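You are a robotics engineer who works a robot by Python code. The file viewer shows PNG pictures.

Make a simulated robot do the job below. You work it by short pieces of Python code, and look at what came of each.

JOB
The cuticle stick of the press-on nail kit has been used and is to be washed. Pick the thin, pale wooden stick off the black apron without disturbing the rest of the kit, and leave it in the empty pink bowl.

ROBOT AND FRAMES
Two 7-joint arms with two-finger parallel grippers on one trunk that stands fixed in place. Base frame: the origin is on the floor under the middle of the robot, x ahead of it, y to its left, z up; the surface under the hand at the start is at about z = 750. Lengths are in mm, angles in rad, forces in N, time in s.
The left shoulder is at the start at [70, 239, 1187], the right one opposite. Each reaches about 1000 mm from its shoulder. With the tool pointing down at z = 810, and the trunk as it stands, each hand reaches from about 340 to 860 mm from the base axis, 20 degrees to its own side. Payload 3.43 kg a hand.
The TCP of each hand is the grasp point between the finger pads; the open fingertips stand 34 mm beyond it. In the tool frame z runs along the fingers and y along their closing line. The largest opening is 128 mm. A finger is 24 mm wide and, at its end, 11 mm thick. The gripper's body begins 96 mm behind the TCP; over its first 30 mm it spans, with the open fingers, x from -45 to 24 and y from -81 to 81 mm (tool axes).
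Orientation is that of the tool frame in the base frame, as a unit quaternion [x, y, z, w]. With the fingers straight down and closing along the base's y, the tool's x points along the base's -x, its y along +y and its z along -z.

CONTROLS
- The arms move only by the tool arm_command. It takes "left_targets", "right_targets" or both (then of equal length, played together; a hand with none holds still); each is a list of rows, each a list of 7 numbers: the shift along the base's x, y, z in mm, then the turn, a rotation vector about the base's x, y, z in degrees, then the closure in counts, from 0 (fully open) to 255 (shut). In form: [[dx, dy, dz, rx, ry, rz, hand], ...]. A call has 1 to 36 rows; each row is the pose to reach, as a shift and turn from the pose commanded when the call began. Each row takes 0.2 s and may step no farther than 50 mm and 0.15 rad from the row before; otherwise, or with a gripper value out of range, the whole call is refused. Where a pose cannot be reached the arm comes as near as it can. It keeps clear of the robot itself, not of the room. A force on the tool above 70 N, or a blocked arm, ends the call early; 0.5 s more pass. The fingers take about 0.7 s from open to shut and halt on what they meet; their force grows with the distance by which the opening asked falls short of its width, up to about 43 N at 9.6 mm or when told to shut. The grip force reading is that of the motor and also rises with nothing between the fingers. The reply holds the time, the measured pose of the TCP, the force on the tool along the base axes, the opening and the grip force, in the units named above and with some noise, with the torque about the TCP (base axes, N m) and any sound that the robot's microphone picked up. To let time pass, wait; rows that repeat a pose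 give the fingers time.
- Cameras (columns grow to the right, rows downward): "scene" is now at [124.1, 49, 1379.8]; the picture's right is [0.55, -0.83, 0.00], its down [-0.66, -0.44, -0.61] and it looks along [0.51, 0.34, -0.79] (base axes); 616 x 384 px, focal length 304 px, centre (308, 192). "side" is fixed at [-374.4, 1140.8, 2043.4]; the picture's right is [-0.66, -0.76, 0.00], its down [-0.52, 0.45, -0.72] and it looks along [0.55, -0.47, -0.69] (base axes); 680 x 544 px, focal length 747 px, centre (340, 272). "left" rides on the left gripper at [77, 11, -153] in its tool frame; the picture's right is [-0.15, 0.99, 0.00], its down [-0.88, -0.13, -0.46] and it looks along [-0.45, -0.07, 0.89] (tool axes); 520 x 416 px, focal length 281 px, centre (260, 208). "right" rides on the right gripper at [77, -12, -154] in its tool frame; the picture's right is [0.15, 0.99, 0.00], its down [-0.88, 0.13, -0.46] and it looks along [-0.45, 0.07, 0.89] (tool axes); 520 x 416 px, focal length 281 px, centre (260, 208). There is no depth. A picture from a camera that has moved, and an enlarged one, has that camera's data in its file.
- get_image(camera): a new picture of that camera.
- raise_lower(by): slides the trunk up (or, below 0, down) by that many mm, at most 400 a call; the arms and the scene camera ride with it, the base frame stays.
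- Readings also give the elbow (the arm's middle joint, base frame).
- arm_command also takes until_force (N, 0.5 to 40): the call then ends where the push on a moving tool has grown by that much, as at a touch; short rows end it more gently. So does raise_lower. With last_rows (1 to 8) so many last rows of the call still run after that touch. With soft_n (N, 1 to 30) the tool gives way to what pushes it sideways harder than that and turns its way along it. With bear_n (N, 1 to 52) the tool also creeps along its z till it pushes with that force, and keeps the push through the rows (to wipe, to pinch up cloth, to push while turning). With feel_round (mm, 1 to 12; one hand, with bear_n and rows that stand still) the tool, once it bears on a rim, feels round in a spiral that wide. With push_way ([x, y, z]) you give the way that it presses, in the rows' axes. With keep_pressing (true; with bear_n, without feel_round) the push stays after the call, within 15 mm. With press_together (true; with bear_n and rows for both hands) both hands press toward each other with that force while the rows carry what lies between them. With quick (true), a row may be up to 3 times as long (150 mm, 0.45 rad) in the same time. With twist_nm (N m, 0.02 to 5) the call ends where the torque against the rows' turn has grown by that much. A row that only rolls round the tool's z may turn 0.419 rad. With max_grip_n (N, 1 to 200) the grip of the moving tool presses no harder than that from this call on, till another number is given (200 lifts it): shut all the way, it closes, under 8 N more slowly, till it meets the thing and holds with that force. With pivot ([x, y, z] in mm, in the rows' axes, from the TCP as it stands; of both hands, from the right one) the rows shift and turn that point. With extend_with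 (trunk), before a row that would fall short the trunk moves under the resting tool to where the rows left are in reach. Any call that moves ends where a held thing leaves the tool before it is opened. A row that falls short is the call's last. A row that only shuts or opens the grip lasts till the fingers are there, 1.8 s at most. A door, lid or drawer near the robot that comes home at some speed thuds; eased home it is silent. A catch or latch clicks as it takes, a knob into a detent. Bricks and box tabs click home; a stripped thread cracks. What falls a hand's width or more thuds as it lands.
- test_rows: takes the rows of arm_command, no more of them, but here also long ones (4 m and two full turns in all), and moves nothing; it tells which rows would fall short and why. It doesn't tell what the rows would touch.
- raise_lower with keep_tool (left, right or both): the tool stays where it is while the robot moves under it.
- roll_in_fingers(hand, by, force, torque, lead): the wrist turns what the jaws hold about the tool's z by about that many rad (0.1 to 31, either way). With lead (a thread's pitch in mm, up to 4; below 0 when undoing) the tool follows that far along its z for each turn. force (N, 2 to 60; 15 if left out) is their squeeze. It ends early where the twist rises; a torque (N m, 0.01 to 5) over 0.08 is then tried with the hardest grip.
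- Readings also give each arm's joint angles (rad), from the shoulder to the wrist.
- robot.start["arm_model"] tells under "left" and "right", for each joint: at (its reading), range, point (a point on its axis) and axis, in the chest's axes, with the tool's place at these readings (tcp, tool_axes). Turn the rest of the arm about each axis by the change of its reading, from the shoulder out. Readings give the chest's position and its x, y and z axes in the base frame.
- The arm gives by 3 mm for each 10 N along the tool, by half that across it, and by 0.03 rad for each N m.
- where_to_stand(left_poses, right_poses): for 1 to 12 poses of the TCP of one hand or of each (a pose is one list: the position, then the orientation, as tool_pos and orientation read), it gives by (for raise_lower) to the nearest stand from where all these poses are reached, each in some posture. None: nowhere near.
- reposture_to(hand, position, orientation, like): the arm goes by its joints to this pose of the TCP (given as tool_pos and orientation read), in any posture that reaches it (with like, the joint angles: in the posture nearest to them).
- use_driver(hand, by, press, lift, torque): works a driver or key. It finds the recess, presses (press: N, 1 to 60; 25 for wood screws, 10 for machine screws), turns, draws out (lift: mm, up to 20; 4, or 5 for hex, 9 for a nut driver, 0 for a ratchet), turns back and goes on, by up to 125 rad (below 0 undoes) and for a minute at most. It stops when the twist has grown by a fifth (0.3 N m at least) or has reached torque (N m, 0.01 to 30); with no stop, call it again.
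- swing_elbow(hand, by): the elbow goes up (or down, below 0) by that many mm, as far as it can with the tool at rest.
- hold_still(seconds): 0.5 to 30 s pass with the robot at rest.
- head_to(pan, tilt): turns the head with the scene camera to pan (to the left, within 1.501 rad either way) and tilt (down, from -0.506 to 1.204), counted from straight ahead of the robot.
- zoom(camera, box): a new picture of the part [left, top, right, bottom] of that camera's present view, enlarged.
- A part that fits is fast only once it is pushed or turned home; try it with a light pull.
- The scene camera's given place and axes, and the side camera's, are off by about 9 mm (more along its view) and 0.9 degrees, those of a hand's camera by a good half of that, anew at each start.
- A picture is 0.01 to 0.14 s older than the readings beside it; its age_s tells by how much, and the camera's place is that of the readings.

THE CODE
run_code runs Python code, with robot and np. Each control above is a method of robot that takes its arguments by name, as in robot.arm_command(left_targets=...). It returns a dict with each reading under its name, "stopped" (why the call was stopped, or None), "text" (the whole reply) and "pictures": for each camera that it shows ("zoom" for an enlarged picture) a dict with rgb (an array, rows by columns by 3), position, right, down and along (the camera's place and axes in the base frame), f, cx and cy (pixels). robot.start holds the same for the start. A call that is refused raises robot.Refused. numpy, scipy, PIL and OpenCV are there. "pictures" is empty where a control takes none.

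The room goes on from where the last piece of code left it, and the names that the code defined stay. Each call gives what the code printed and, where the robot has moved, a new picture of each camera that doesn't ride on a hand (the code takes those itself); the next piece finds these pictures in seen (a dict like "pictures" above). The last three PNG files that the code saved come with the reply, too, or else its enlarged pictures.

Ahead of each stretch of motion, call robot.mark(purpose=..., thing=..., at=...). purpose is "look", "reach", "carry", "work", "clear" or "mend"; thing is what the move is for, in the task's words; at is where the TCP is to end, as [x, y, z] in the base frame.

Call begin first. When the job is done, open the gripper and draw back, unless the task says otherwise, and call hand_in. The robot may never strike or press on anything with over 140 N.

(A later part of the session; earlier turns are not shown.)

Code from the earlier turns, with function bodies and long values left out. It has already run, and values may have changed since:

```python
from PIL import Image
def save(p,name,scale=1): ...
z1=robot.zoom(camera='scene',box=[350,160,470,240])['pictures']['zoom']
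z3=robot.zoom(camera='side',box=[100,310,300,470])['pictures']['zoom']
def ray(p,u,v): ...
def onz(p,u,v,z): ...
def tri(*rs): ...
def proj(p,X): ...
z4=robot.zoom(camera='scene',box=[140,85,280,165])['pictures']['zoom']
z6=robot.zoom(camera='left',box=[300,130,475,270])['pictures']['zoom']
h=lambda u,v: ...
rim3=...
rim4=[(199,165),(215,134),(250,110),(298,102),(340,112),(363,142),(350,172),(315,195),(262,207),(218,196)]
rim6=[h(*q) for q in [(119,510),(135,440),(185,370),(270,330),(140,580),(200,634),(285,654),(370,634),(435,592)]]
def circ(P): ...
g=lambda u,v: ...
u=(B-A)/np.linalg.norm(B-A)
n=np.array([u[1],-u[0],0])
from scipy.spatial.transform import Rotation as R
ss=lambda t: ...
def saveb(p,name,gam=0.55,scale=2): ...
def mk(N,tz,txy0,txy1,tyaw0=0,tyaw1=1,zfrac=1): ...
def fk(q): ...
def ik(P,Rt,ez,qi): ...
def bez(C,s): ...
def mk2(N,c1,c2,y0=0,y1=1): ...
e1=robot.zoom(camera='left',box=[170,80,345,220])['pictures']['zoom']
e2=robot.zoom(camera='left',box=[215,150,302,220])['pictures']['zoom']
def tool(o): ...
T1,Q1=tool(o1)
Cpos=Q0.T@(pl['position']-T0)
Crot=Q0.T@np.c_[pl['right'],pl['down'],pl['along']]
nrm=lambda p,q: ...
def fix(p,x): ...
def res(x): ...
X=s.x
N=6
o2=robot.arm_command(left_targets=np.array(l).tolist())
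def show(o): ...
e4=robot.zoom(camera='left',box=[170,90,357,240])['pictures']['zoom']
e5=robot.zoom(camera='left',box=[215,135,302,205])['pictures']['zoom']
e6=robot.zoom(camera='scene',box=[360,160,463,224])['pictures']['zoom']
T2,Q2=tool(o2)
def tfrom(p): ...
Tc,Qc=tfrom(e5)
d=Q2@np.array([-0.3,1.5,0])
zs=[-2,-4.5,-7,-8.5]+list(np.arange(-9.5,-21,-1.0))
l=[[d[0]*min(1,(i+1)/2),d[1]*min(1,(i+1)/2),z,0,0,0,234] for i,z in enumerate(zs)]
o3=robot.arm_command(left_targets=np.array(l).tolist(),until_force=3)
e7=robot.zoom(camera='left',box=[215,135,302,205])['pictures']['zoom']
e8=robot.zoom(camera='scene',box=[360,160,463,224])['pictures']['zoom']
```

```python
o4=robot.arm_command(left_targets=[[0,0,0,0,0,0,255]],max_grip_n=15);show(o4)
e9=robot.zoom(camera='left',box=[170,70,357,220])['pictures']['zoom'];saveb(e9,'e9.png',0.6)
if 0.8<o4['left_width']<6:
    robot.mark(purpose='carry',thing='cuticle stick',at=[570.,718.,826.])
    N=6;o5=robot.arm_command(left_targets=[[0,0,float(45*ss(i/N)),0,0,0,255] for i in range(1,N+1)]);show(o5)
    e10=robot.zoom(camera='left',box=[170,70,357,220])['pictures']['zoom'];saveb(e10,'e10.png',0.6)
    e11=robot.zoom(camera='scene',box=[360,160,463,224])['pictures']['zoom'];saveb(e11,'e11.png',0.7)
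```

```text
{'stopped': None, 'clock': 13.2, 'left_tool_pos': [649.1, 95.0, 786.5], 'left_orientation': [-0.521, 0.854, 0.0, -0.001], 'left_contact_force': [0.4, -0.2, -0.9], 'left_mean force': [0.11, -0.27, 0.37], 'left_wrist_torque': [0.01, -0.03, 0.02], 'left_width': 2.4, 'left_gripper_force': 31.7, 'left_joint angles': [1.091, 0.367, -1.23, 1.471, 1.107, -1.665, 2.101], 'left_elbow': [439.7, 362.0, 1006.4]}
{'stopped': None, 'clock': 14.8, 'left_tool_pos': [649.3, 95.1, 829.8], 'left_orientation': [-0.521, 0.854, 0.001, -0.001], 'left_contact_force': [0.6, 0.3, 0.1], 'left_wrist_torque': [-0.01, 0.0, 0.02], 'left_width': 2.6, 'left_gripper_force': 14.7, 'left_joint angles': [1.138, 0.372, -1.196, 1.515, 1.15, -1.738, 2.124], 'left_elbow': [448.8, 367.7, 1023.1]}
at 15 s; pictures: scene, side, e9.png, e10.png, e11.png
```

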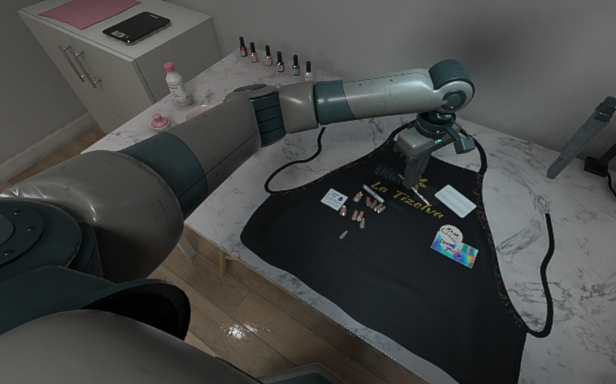

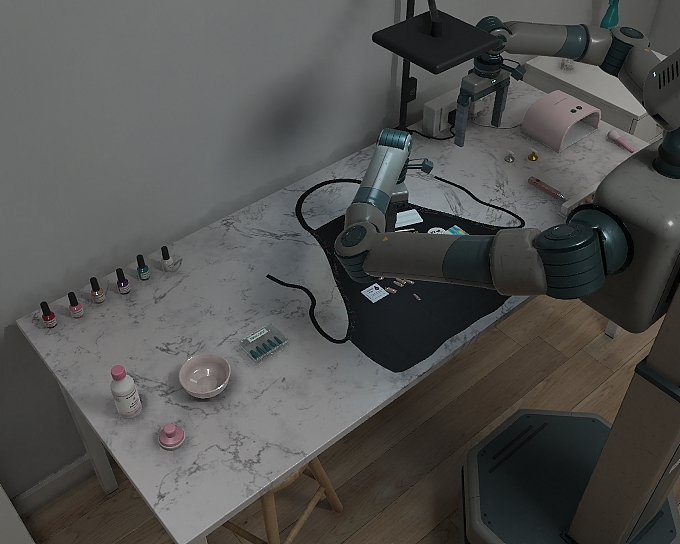

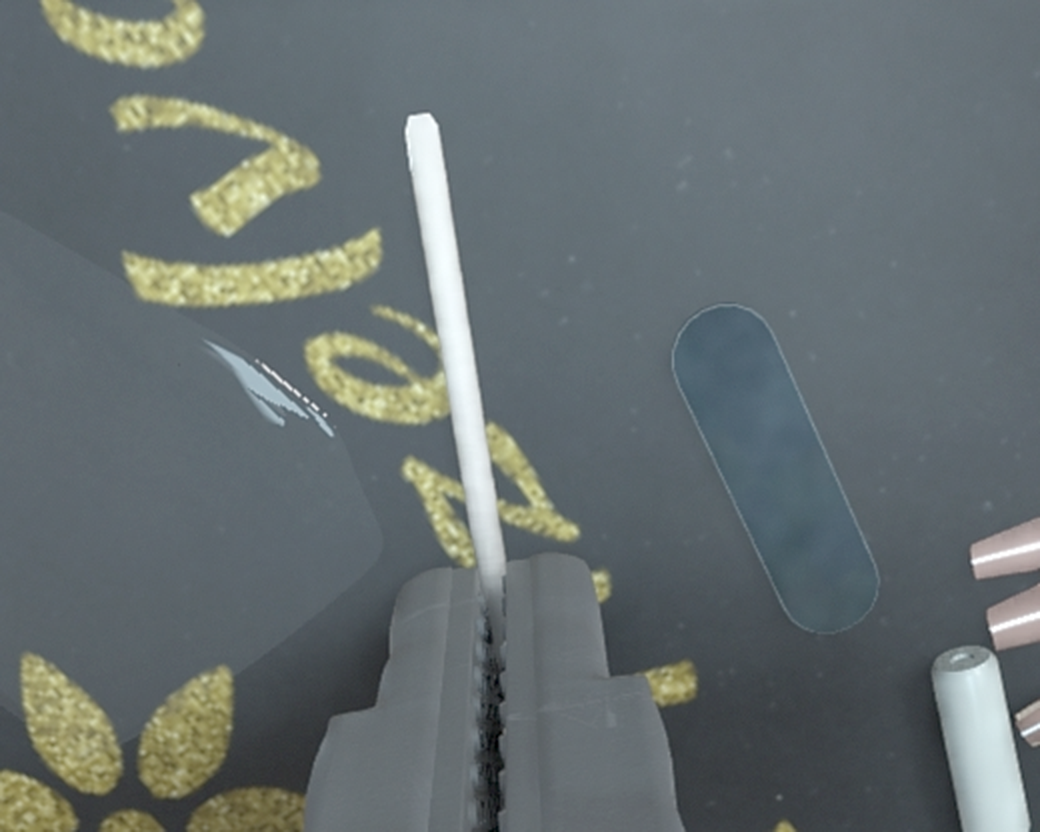

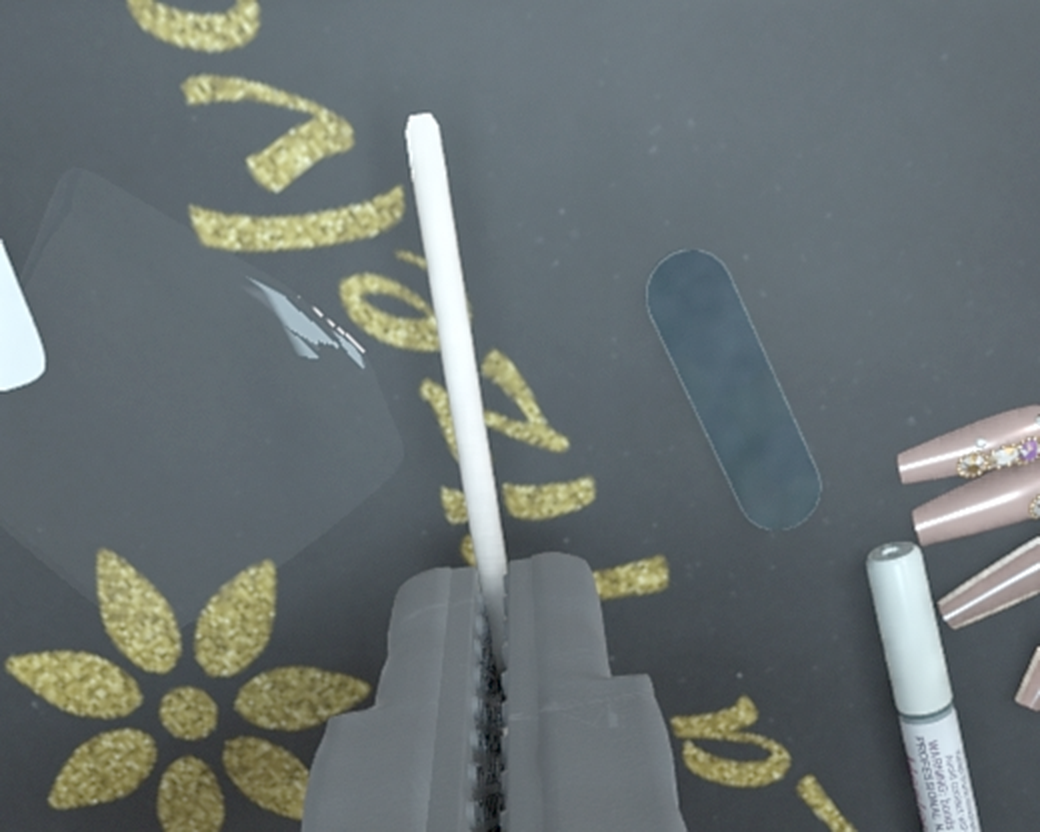

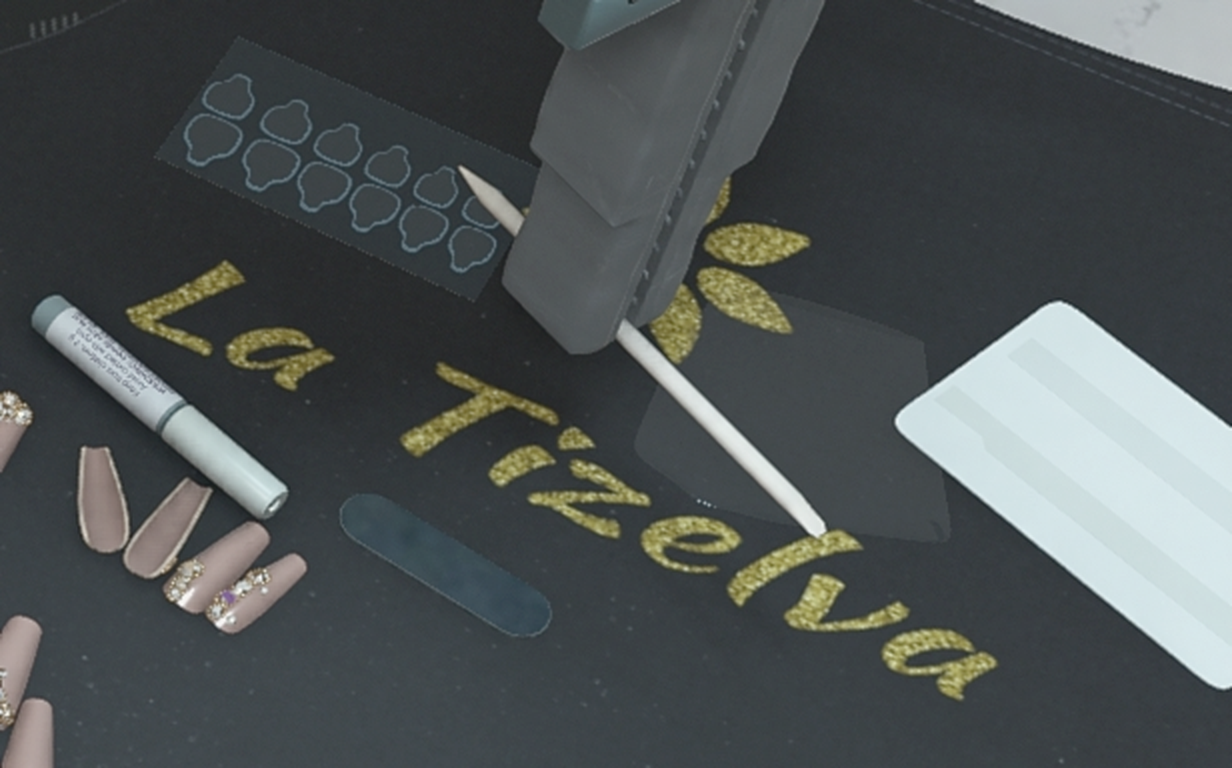

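```python
Tc,Qc=tfrom(e10);print(Tc)
Eflat=Qc.T@(onz(fix(e10,X),*h(420,114),Tc[2]-32)-Tc);print('flat end in tool',Eflat)
for z in (790,795,800,805):
    print(z,[circ([onz(p,*q,z) for q in Rr_]) for p,Rr_ in ((z3,rim3),(z4,rim4),(fix(z6,X),rim6))])
for z in (752,756,760):
    print('bottom',z,circ([onz(fix(z6,X),*h(*q),z) for q in [(201,445),(215,485),(262,505),(310,492),(222,395),(270,374)]]),circ([onz(z3,*q,z) for q in [(329,255),(340,232),(366,222),(390,230),(399,250)]]))
b1=robot.zoom(camera='side',box=[160,340,250,412])['pictures']['zoom'];save(b1,'b1.png',1.5)
Image.fromarray(z4['rgb'][80:250,175:390]).resize((215*5,170*5),Image.LANCZOS).save('b2.png')
```

```text
[650.3  96.1 829.2]
flat end in tool [68.2  0.3 32.2]
790 [(array([566.7, 703.8]), np.float64(54.3), np.float64(0.35)), (array([573.4, 724. ]), np.float64(55.7), np.float64(0.83)), (array([573.1, 710.8]), np.float64(55.9), np.float64(0.54))]
795 [(array([562.9, 705.5]), np.float64(54.1), np.float64(0.34)), (array([569.6, 718.3]), np.float64(55.2), np.float64(0.82)), (array([570.3, 709.4]), np.float64(55.3), np.float64(0.54))]
800 [(array([559.2, 707.2]), np.float64(53.8), np.float64(0.34)), (array([565.8, 712.5]), np.float64(54.7), np.float64(0.82)), (array([567.4, 708. ]), np.float64(54.6), np.float64(0.53))]
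805 [(array([555.4, 709. ]), np.float64(53.6), np.float64(0.34)), (array([562. , 706.8]), np.float64(54.2), np.float64(0.81)), (array([564.5, 706.6]), np.float64(54.0), np.float64(0.53))]
bottom 752 (array([573.8, 711.2]), np.float64(23.5), np.float64(0.34)) (array([568., 703.]), np.float64(22.1), np.float64(0.28))
bottom 756 (array([571.7, 710.1]), np.float64(23.3), np.float64(0.34)) (array([565.1, 704.4]), np.float64(22.0), np.float64(0.28))
bottom 760 (array([569.6, 709.1]), np.float64(23.1), np.float64(0.34)) (array([562.2, 705.7]), np.float64(22.0), np.float64(0.28))
at 15 s; pictures: b1.png, b2.png
```

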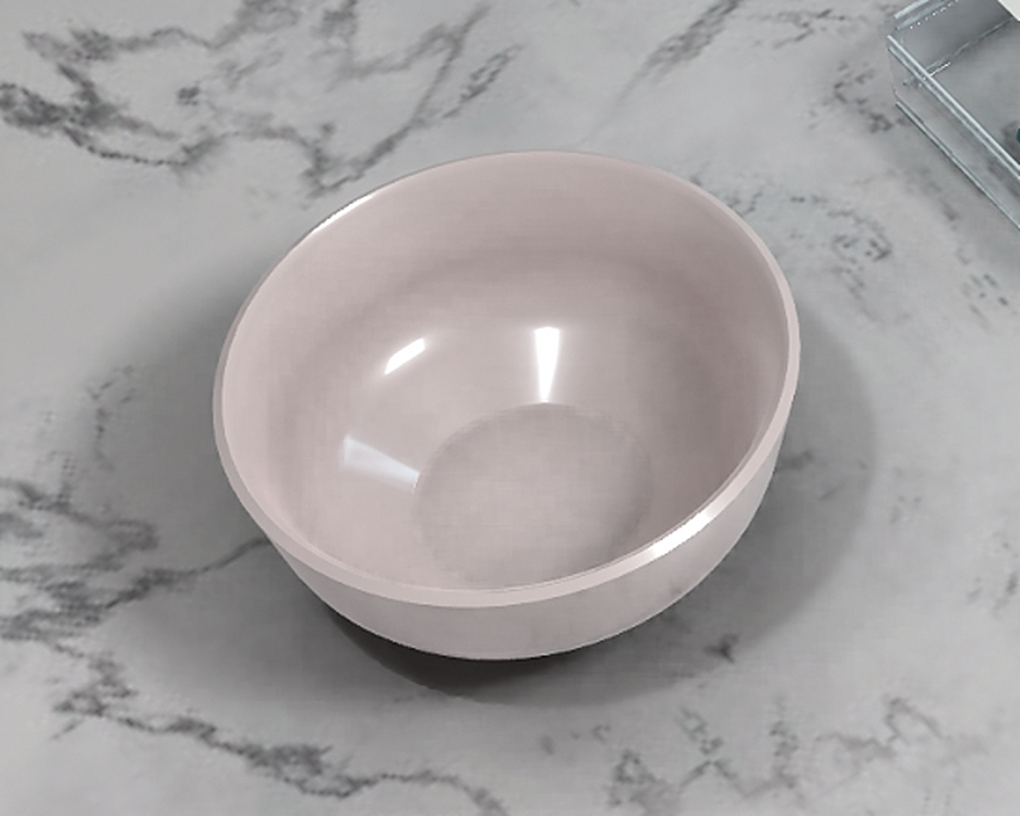

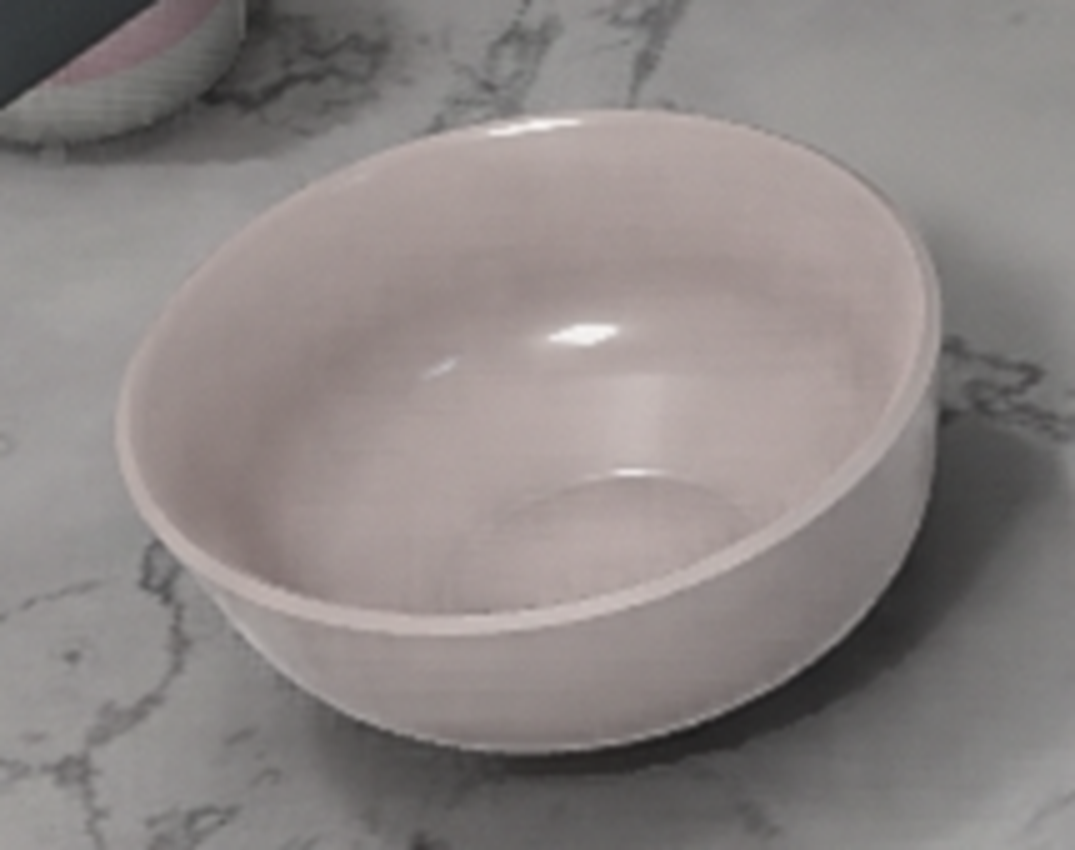

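```python
print('bottle',onz(z3,104,343,750))
C=np.array([571.,710,0]);tilt=R.from_rotvec(n*31,degrees=True)
Qb=tilt.as_matrix()@Qc
E=C-24*u+[0,0,758];Pend=E-Qb@Eflat;print(Pend)
Ps=np.array([649.6,95.4,829.6]);Pp=Pend+[0,0,58]
N=24;l=[]
for i in range(1,N+1):
    s=ss(i/N)
    p=bez([Ps,Ps+(Pp-Ps)*[0.25,0.25,0]+[0,0,75],Ps+(Pp-Ps)*[0.8,0.8,0]+[0,0,95],Pp],s)-Ps
    l.append(list(p)+list(n*31*s)+[255])
l=np.array(l).tolist();print(np.linalg.norm(np.diff(np.array(l)[:,:3],axis=0),axis=1).max())
tt=robot.test_rows(left_targets=l)['text'];print(tt)
if tt.startswith('every row'):
    robot.mark(purpose='carry',thing='cuticle stick to the pink bowl',at=Pend.tolist())
    o6=robot.arm_command(left_targets=l);show(o6)
    g1=robot.zoom(camera='left',box=[135,10,385,210])['pictures']['zoom'];save(g1,'g1.png',2)
    g2=robot.zoom(camera='side',box=[130,290,280,410])['pictures']['zoom'];save(g2,'g2.png',1.5)
```

```text
bottle [614.2 863.3 750. ]
[579.6 725.9 820.6]
46.23974342989608
every row is in reach
{'stopped': None, 'clock': 20.7, 'left_tool_pos': [578.2, 726.8, 879.5], 'left_orientation': [-0.504, 0.822, 0.139, 0.227], 'left_contact_force': [-1.1, -0.3, -0.7], 'left_wrist_torque': [0.02, -0.01, 0.0], 'left_width': 2.6, 'left_gripper_force': 14.1, 'left_joint angles': [1.073, 1.34, -1.223, 1.55, 0.923, -1.307, 1.408], 'left_elbow': [180.8, 651.9, 1135.0]}
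at 21 s; pictures: scene, side, g1.png, g2.png
```

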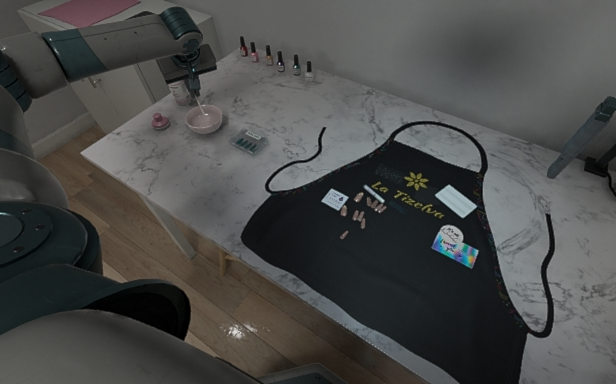

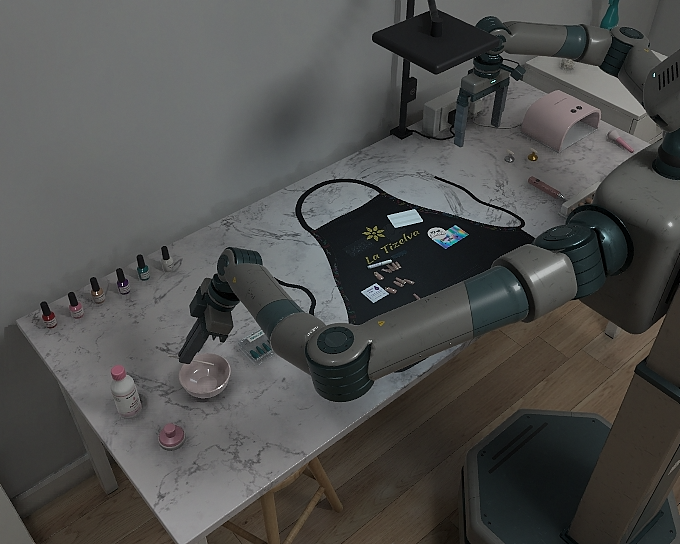

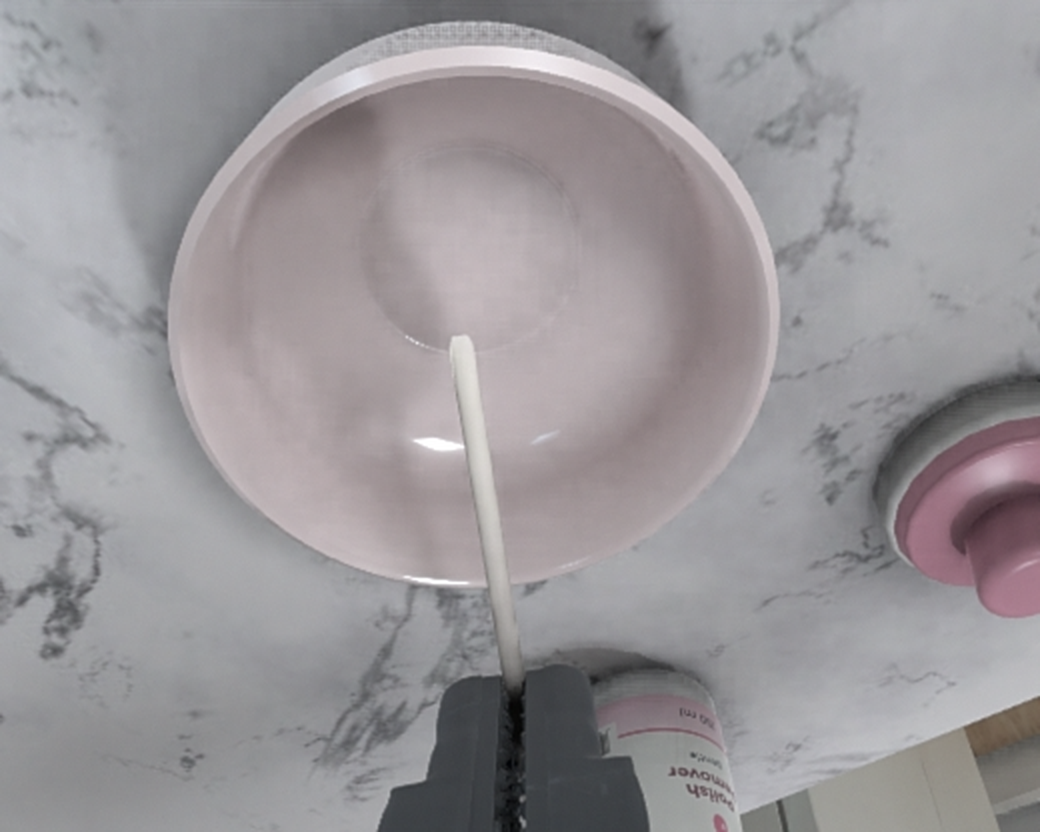

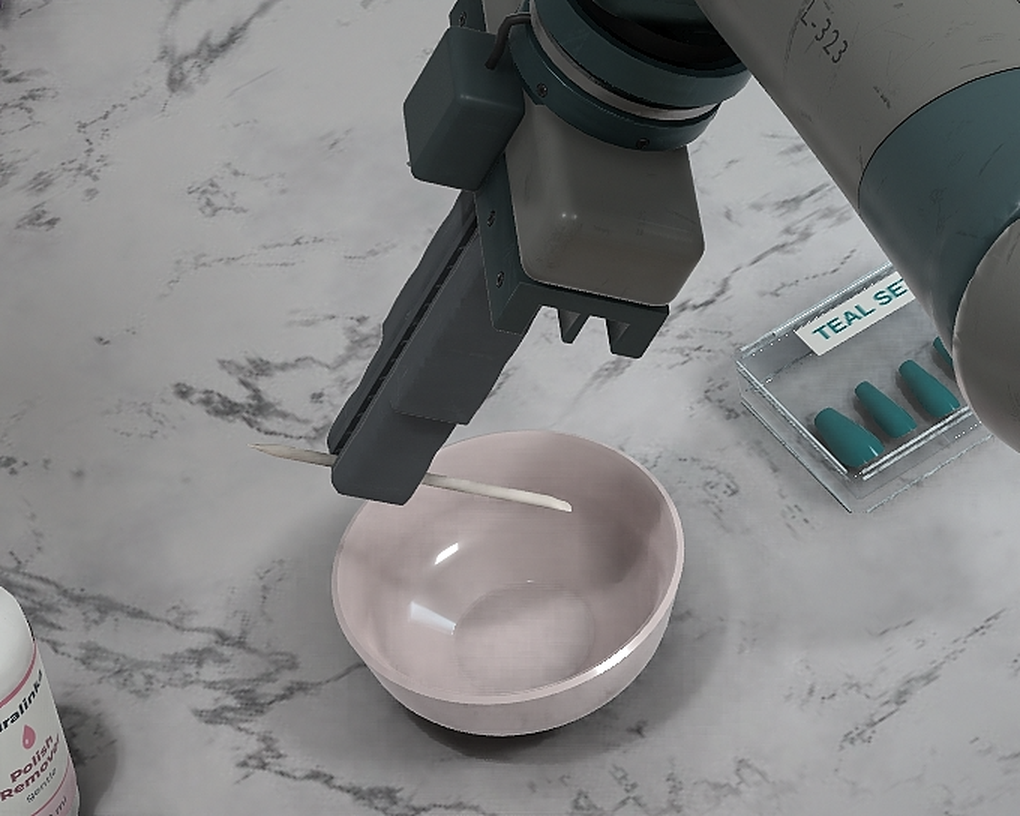

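```python
Tg,Qg=tfrom(g1);Eg=Tg+Qg@Eflat;print(Tg,Eg,proj(fix(g1,X),Eg)*2)
rimg=[(168,320),(190,225),(250,135),(350,70),(470,45),(600,70),(700,135),(760,225),(779,315),(750,420),(680,510),(580,568),(470,588),(350,567),(250,505),(190,415)]
botg=[(362,250),(385,180),(470,142),(555,175),(580,245),(555,310),(480,352),(415,342),(378,305)]
for z in (785,790,795,800,805): print('rim',z,circ([onz(fix(g1,X),*h(*q),z) for q in rimg]),circ([onz(fix(z6,X),*q,z) for q in rim6]))
for z in (748,752,756,760): print('bot',z,circ([onz(fix(g1,X),*h(*q),z) for q in botg]))
# side camera, referred to the stick's low end
off=Eg-onz(g2,*g(572,508),Eg[2]);print(off)
rims=[(332,585),(355,515),(450,443),(530,430),(610,447),(665,490),(684,550),(660,620),(590,680),(490,704),(400,688),(348,640)]
for z in (790,795,800): print('side rim',z,circ([onz(g2,*g(*q),z)+off for q in rims]))
for z in (752,756,760): print('side bot',z,circ([onz(b1,*g(*q),z)+off for q in [(413,505),(440,443),(490,412),(545,403),(610,420),(650,480),(430,560)]]))
```

```text
[579.4 727.8 879.7] [560.4 690.4 817. ] [459.5 335.1]
rim 785 (array([574.8, 718. ]), np.float64(57.4), np.float64(0.31)) (array([576. , 712.2]), np.float64(56.5), np.float64(0.55))
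rim 790 (array([572.9, 714.9]), np.float64(56.0), np.float64(0.31)) (array([573.1, 710.8]), np.float64(55.9), np.float64(0.54))
rim 795 (array([570.9, 711.8]), np.float64(54.5), np.float64(0.3)) (array([570.3, 709.4]), np.float64(55.3), np.float64(0.54))
rim 800 (array([569. , 708.6]), np.float64(53.0), np.float64(0.29)) (array([567.4, 708. ]), np.float64(54.6), np.float64(0.53))
rim 805 (array([567. , 705.5]), np.float64(51.5), np.float64(0.28)) (array([564.5, 706.6]), np.float64(54.0), np.float64(0.53))
bot 748 (array([573.5, 717. ]), np.float64(23.0), np.float64(0.4))
bot 752 (array([572.2, 714.9]), np.float64(22.6), np.float64(0.39))
bot 756 (array([570.9, 712.8]), np.float64(22.2), np.float64(0.38))
bot 760 (array([569.6, 710.7]), np.float64(21.8), np.float64(0.37))
[8.2 4.1 0. ]
side rim 790 (array([575.2, 708.1]), np.float64(54.5), np.float64(0.27))
side rim 795 (array([571.4, 709.8]), np.float64(54.2), np.float64(0.27))
side rim 800 (array([567.7, 711.6]), np.float64(54.0), np.float64(0.26))
side bot 752 (array([575.8, 708. ]), np.float64(22.6), np.float64(0.23))
side bot 756 (array([572.9, 709.4]), np.float64(22.5), np.float64(0.22))
side bot 760 (array([570. , 710.7]), np.float64(22.4), np.float64(0.22))
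at 21 s; pictures: none, as the robot has not moved
```

```python
N=12;l=[[-0.3*ss(i/N),-0.8*ss(i/N),-58*ss(i/N),0,0,0,255] for i in range(1,N+1)]
o7=robot.arm_command(left_targets=np.array(l).tolist(),until_force=2.5);show(o7)
g3=robot.zoom(camera='left',box=[125,50,385,258])['pictures']['zoom'];save(g3,'g3.png',2)
g4=robot.zoom(camera='side',box=[150,325,260,413])['pictures']['zoom'];save(g4,'g4.png',1.5)
Tg,Qg=tfrom(g3);print(Tg+Qg@Eflat,proj(fix(g3,X),Tg+Qg@Eflat)*2)
```

```text
{'stopped': None, 'clock': 23.8, 'left_tool_pos': [578.2, 725.6, 822.1], 'left_orientation': [-0.504, 0.822, 0.139, 0.227], 'left_contact_force': [0.9, 0.3, 0.3], 'left_wrist_torque': [0.01, 0.0, 0.0], 'left_width': 2.6, 'left_gripper_force': 14.0, 'left_joint angles': [1.012, 1.306, -1.286, 1.499, 0.885, -1.197, 1.471], 'left_elbow': [196.3, 643.7, 1120.3]}
[559.7 687.6 759.8] [481.8 162.3]
at 24 s; pictures: scene, side, g3.png, g4.png
```

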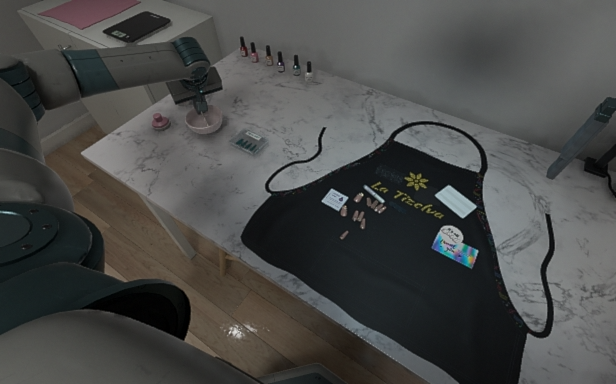

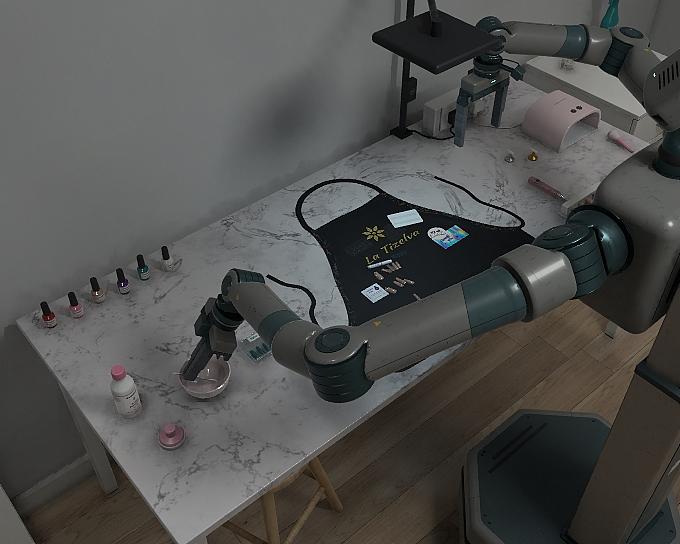

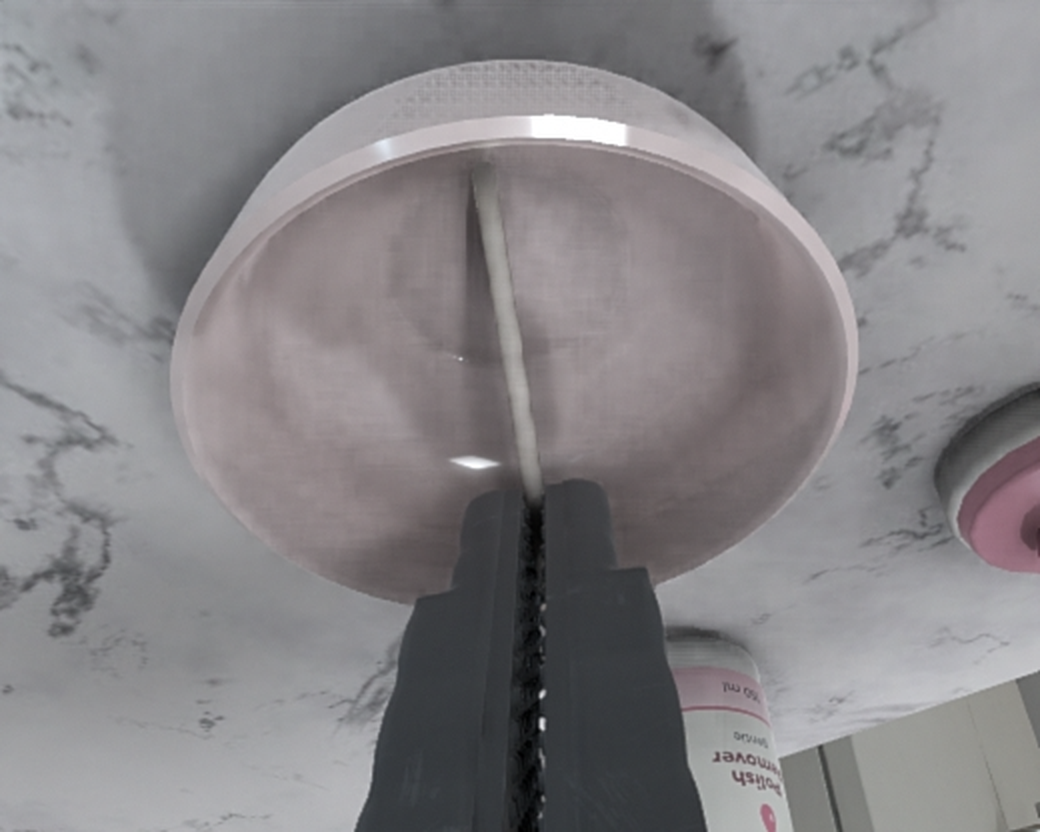

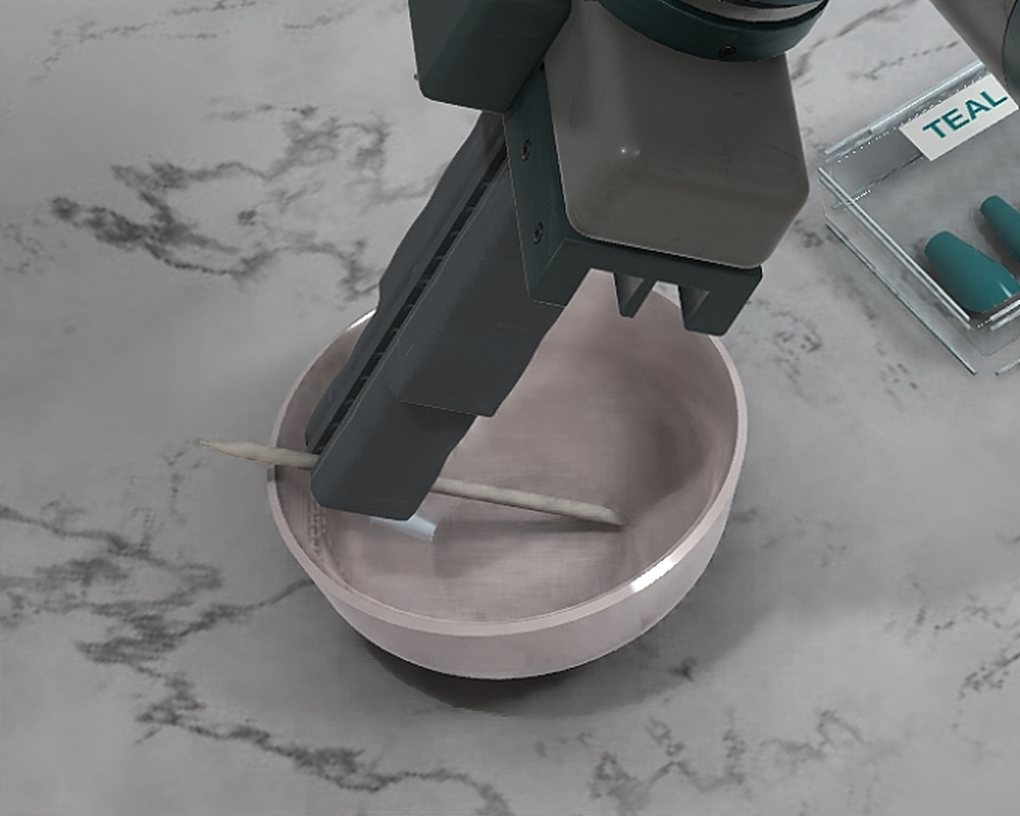

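```python
back=-Qg[:,2]*70+np.array([0,0,70.])
robot.mark(purpose='clear',thing='cuticle stick in the pink bowl',at=(Tg+back).tolist())
N=10
l=[[0,0,0,0,0,0,229]]*2+[list(back*ss(i/N))+[0,0,0,229*(1-float(ss((i/N-0.4)/0.6)))] for i in range(1,N+1)]
o8=robot.arm_command(left_targets=np.array(l,float).tolist());print(o8['text'])
g5=robot.zoom(camera='left',box=[150,0,350,160])['pictures']['zoom'];save(g5,'g5.png',2)
g6=robot.zoom(camera='side',box=[100,310,300,470])['pictures']['zoom'];save(g6,'g6.png')
g7=robot.zoom(camera='scene',box=[350,160,470,240])['pictures']['zoom']
Image.fromarray(np.vstack([z1['rgb'],g7['rgb']])).save('g7.png')
```

```text
clock: 26.9
left_tool_pos: [562.6, 692.6, 952.4]
left_orientation: [-0.504, 0.822, 0.138, 0.226]
left_contact_force: [1.0, 0.4, -0.1]
left_wrist_torque: [-0.01, 0.03, -0.02]
left_width: 128.0
left_gripper_force: 0.0
left_joint angles: [1.15, 1.391, -1.157, 1.717, 0.965, -1.492, 1.429]
left_elbow: [172.5, 656.5, 1155.5]
right_tool_pos: [626.8, -178.9, 1022.3]
right_orientation: [-0.001, 1.0, 0.0, -0.001]
right_contact_force: [-0.1, -0.2, 0.1]
right_wrist_torque: [-0.03, -0.04, -0.03]
right_width: 128.1
right_gripper_force: 0.1
right_joint angles: [1.587, 0.609, -1.395, 1.693, 1.604, -1.752, 1.087]
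right_elbow: [438.2, -456.2, 1200.2]
left joints allow a turn about the tool's z of: [4.363, -1.571]
trunk travel left (down, up): [-667.0, 273.0]
chest position: [4.3, 1.9, 1187.1]
chest axes: [[1.0, 0.0, -0.0037], [0.0, 1.0, -0.0013], [0.0037, 0.0013, 1.0]]
head pan, tilt: [0.585, 0.909]
at 27 s; pictures: scene, side, g5.png, g6.png, g7.png
```

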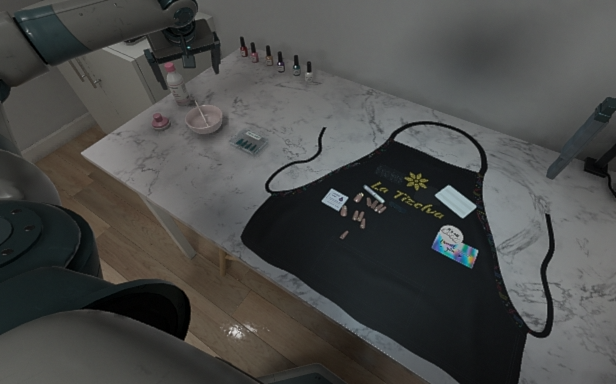

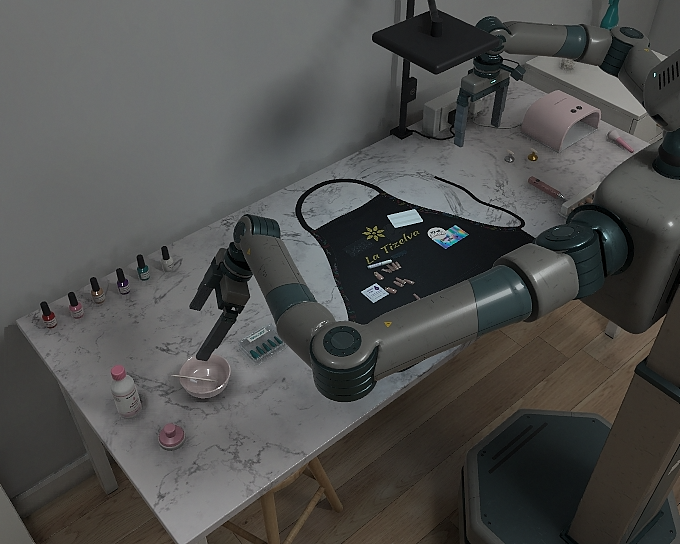

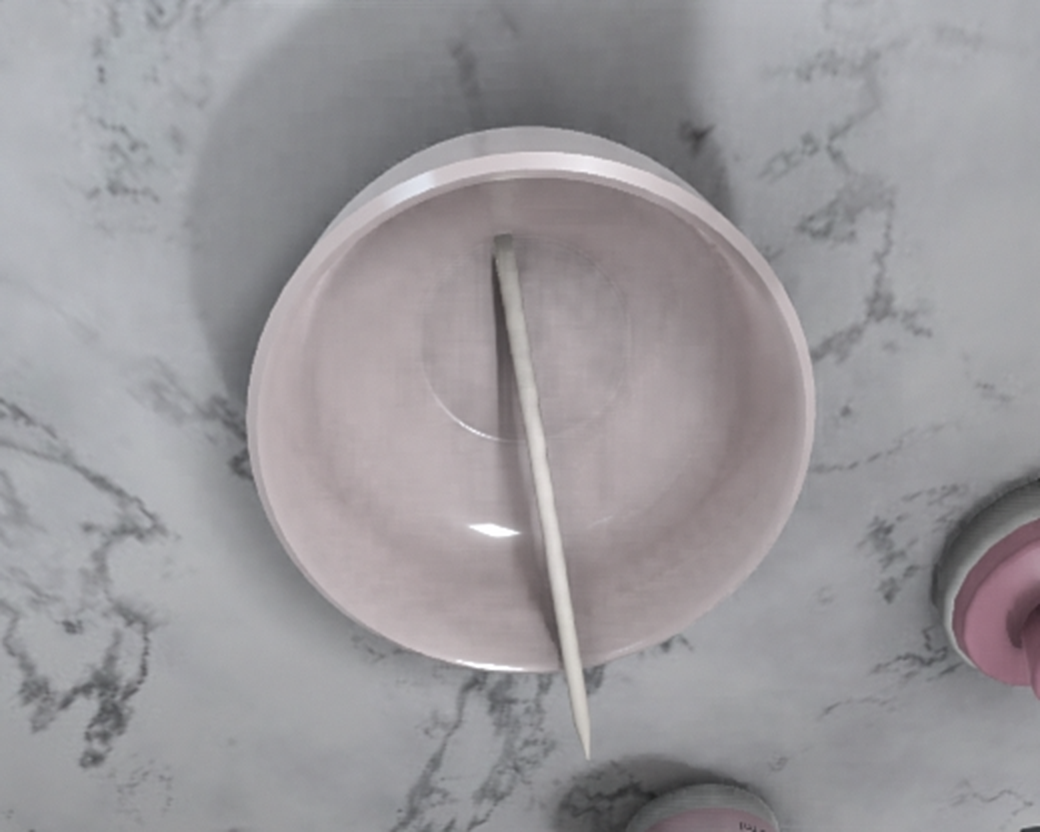

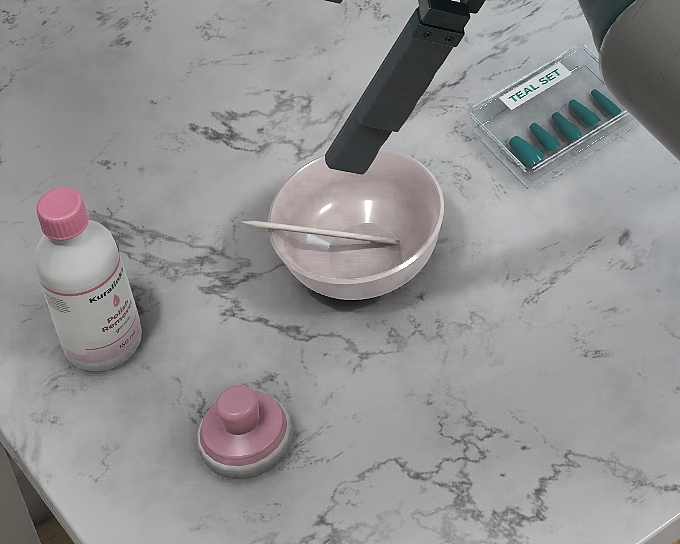

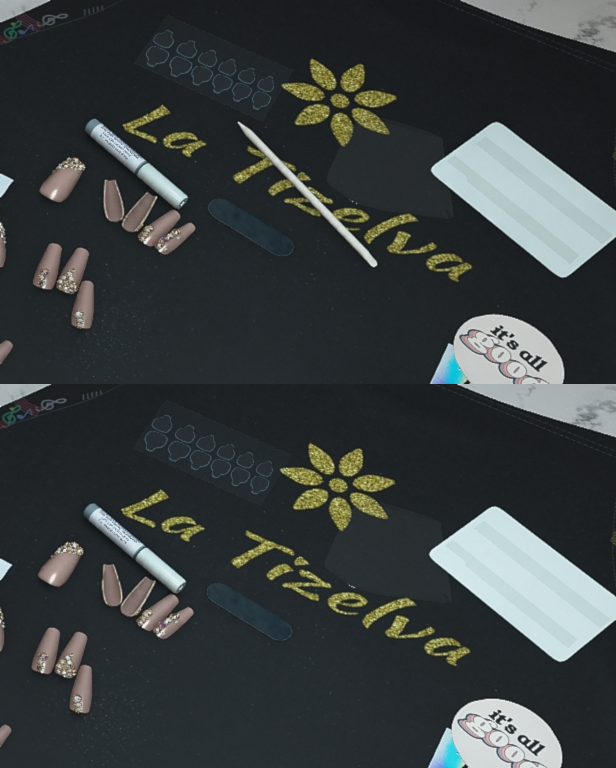

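Request:
hand_in()

```text
Handed in.
```

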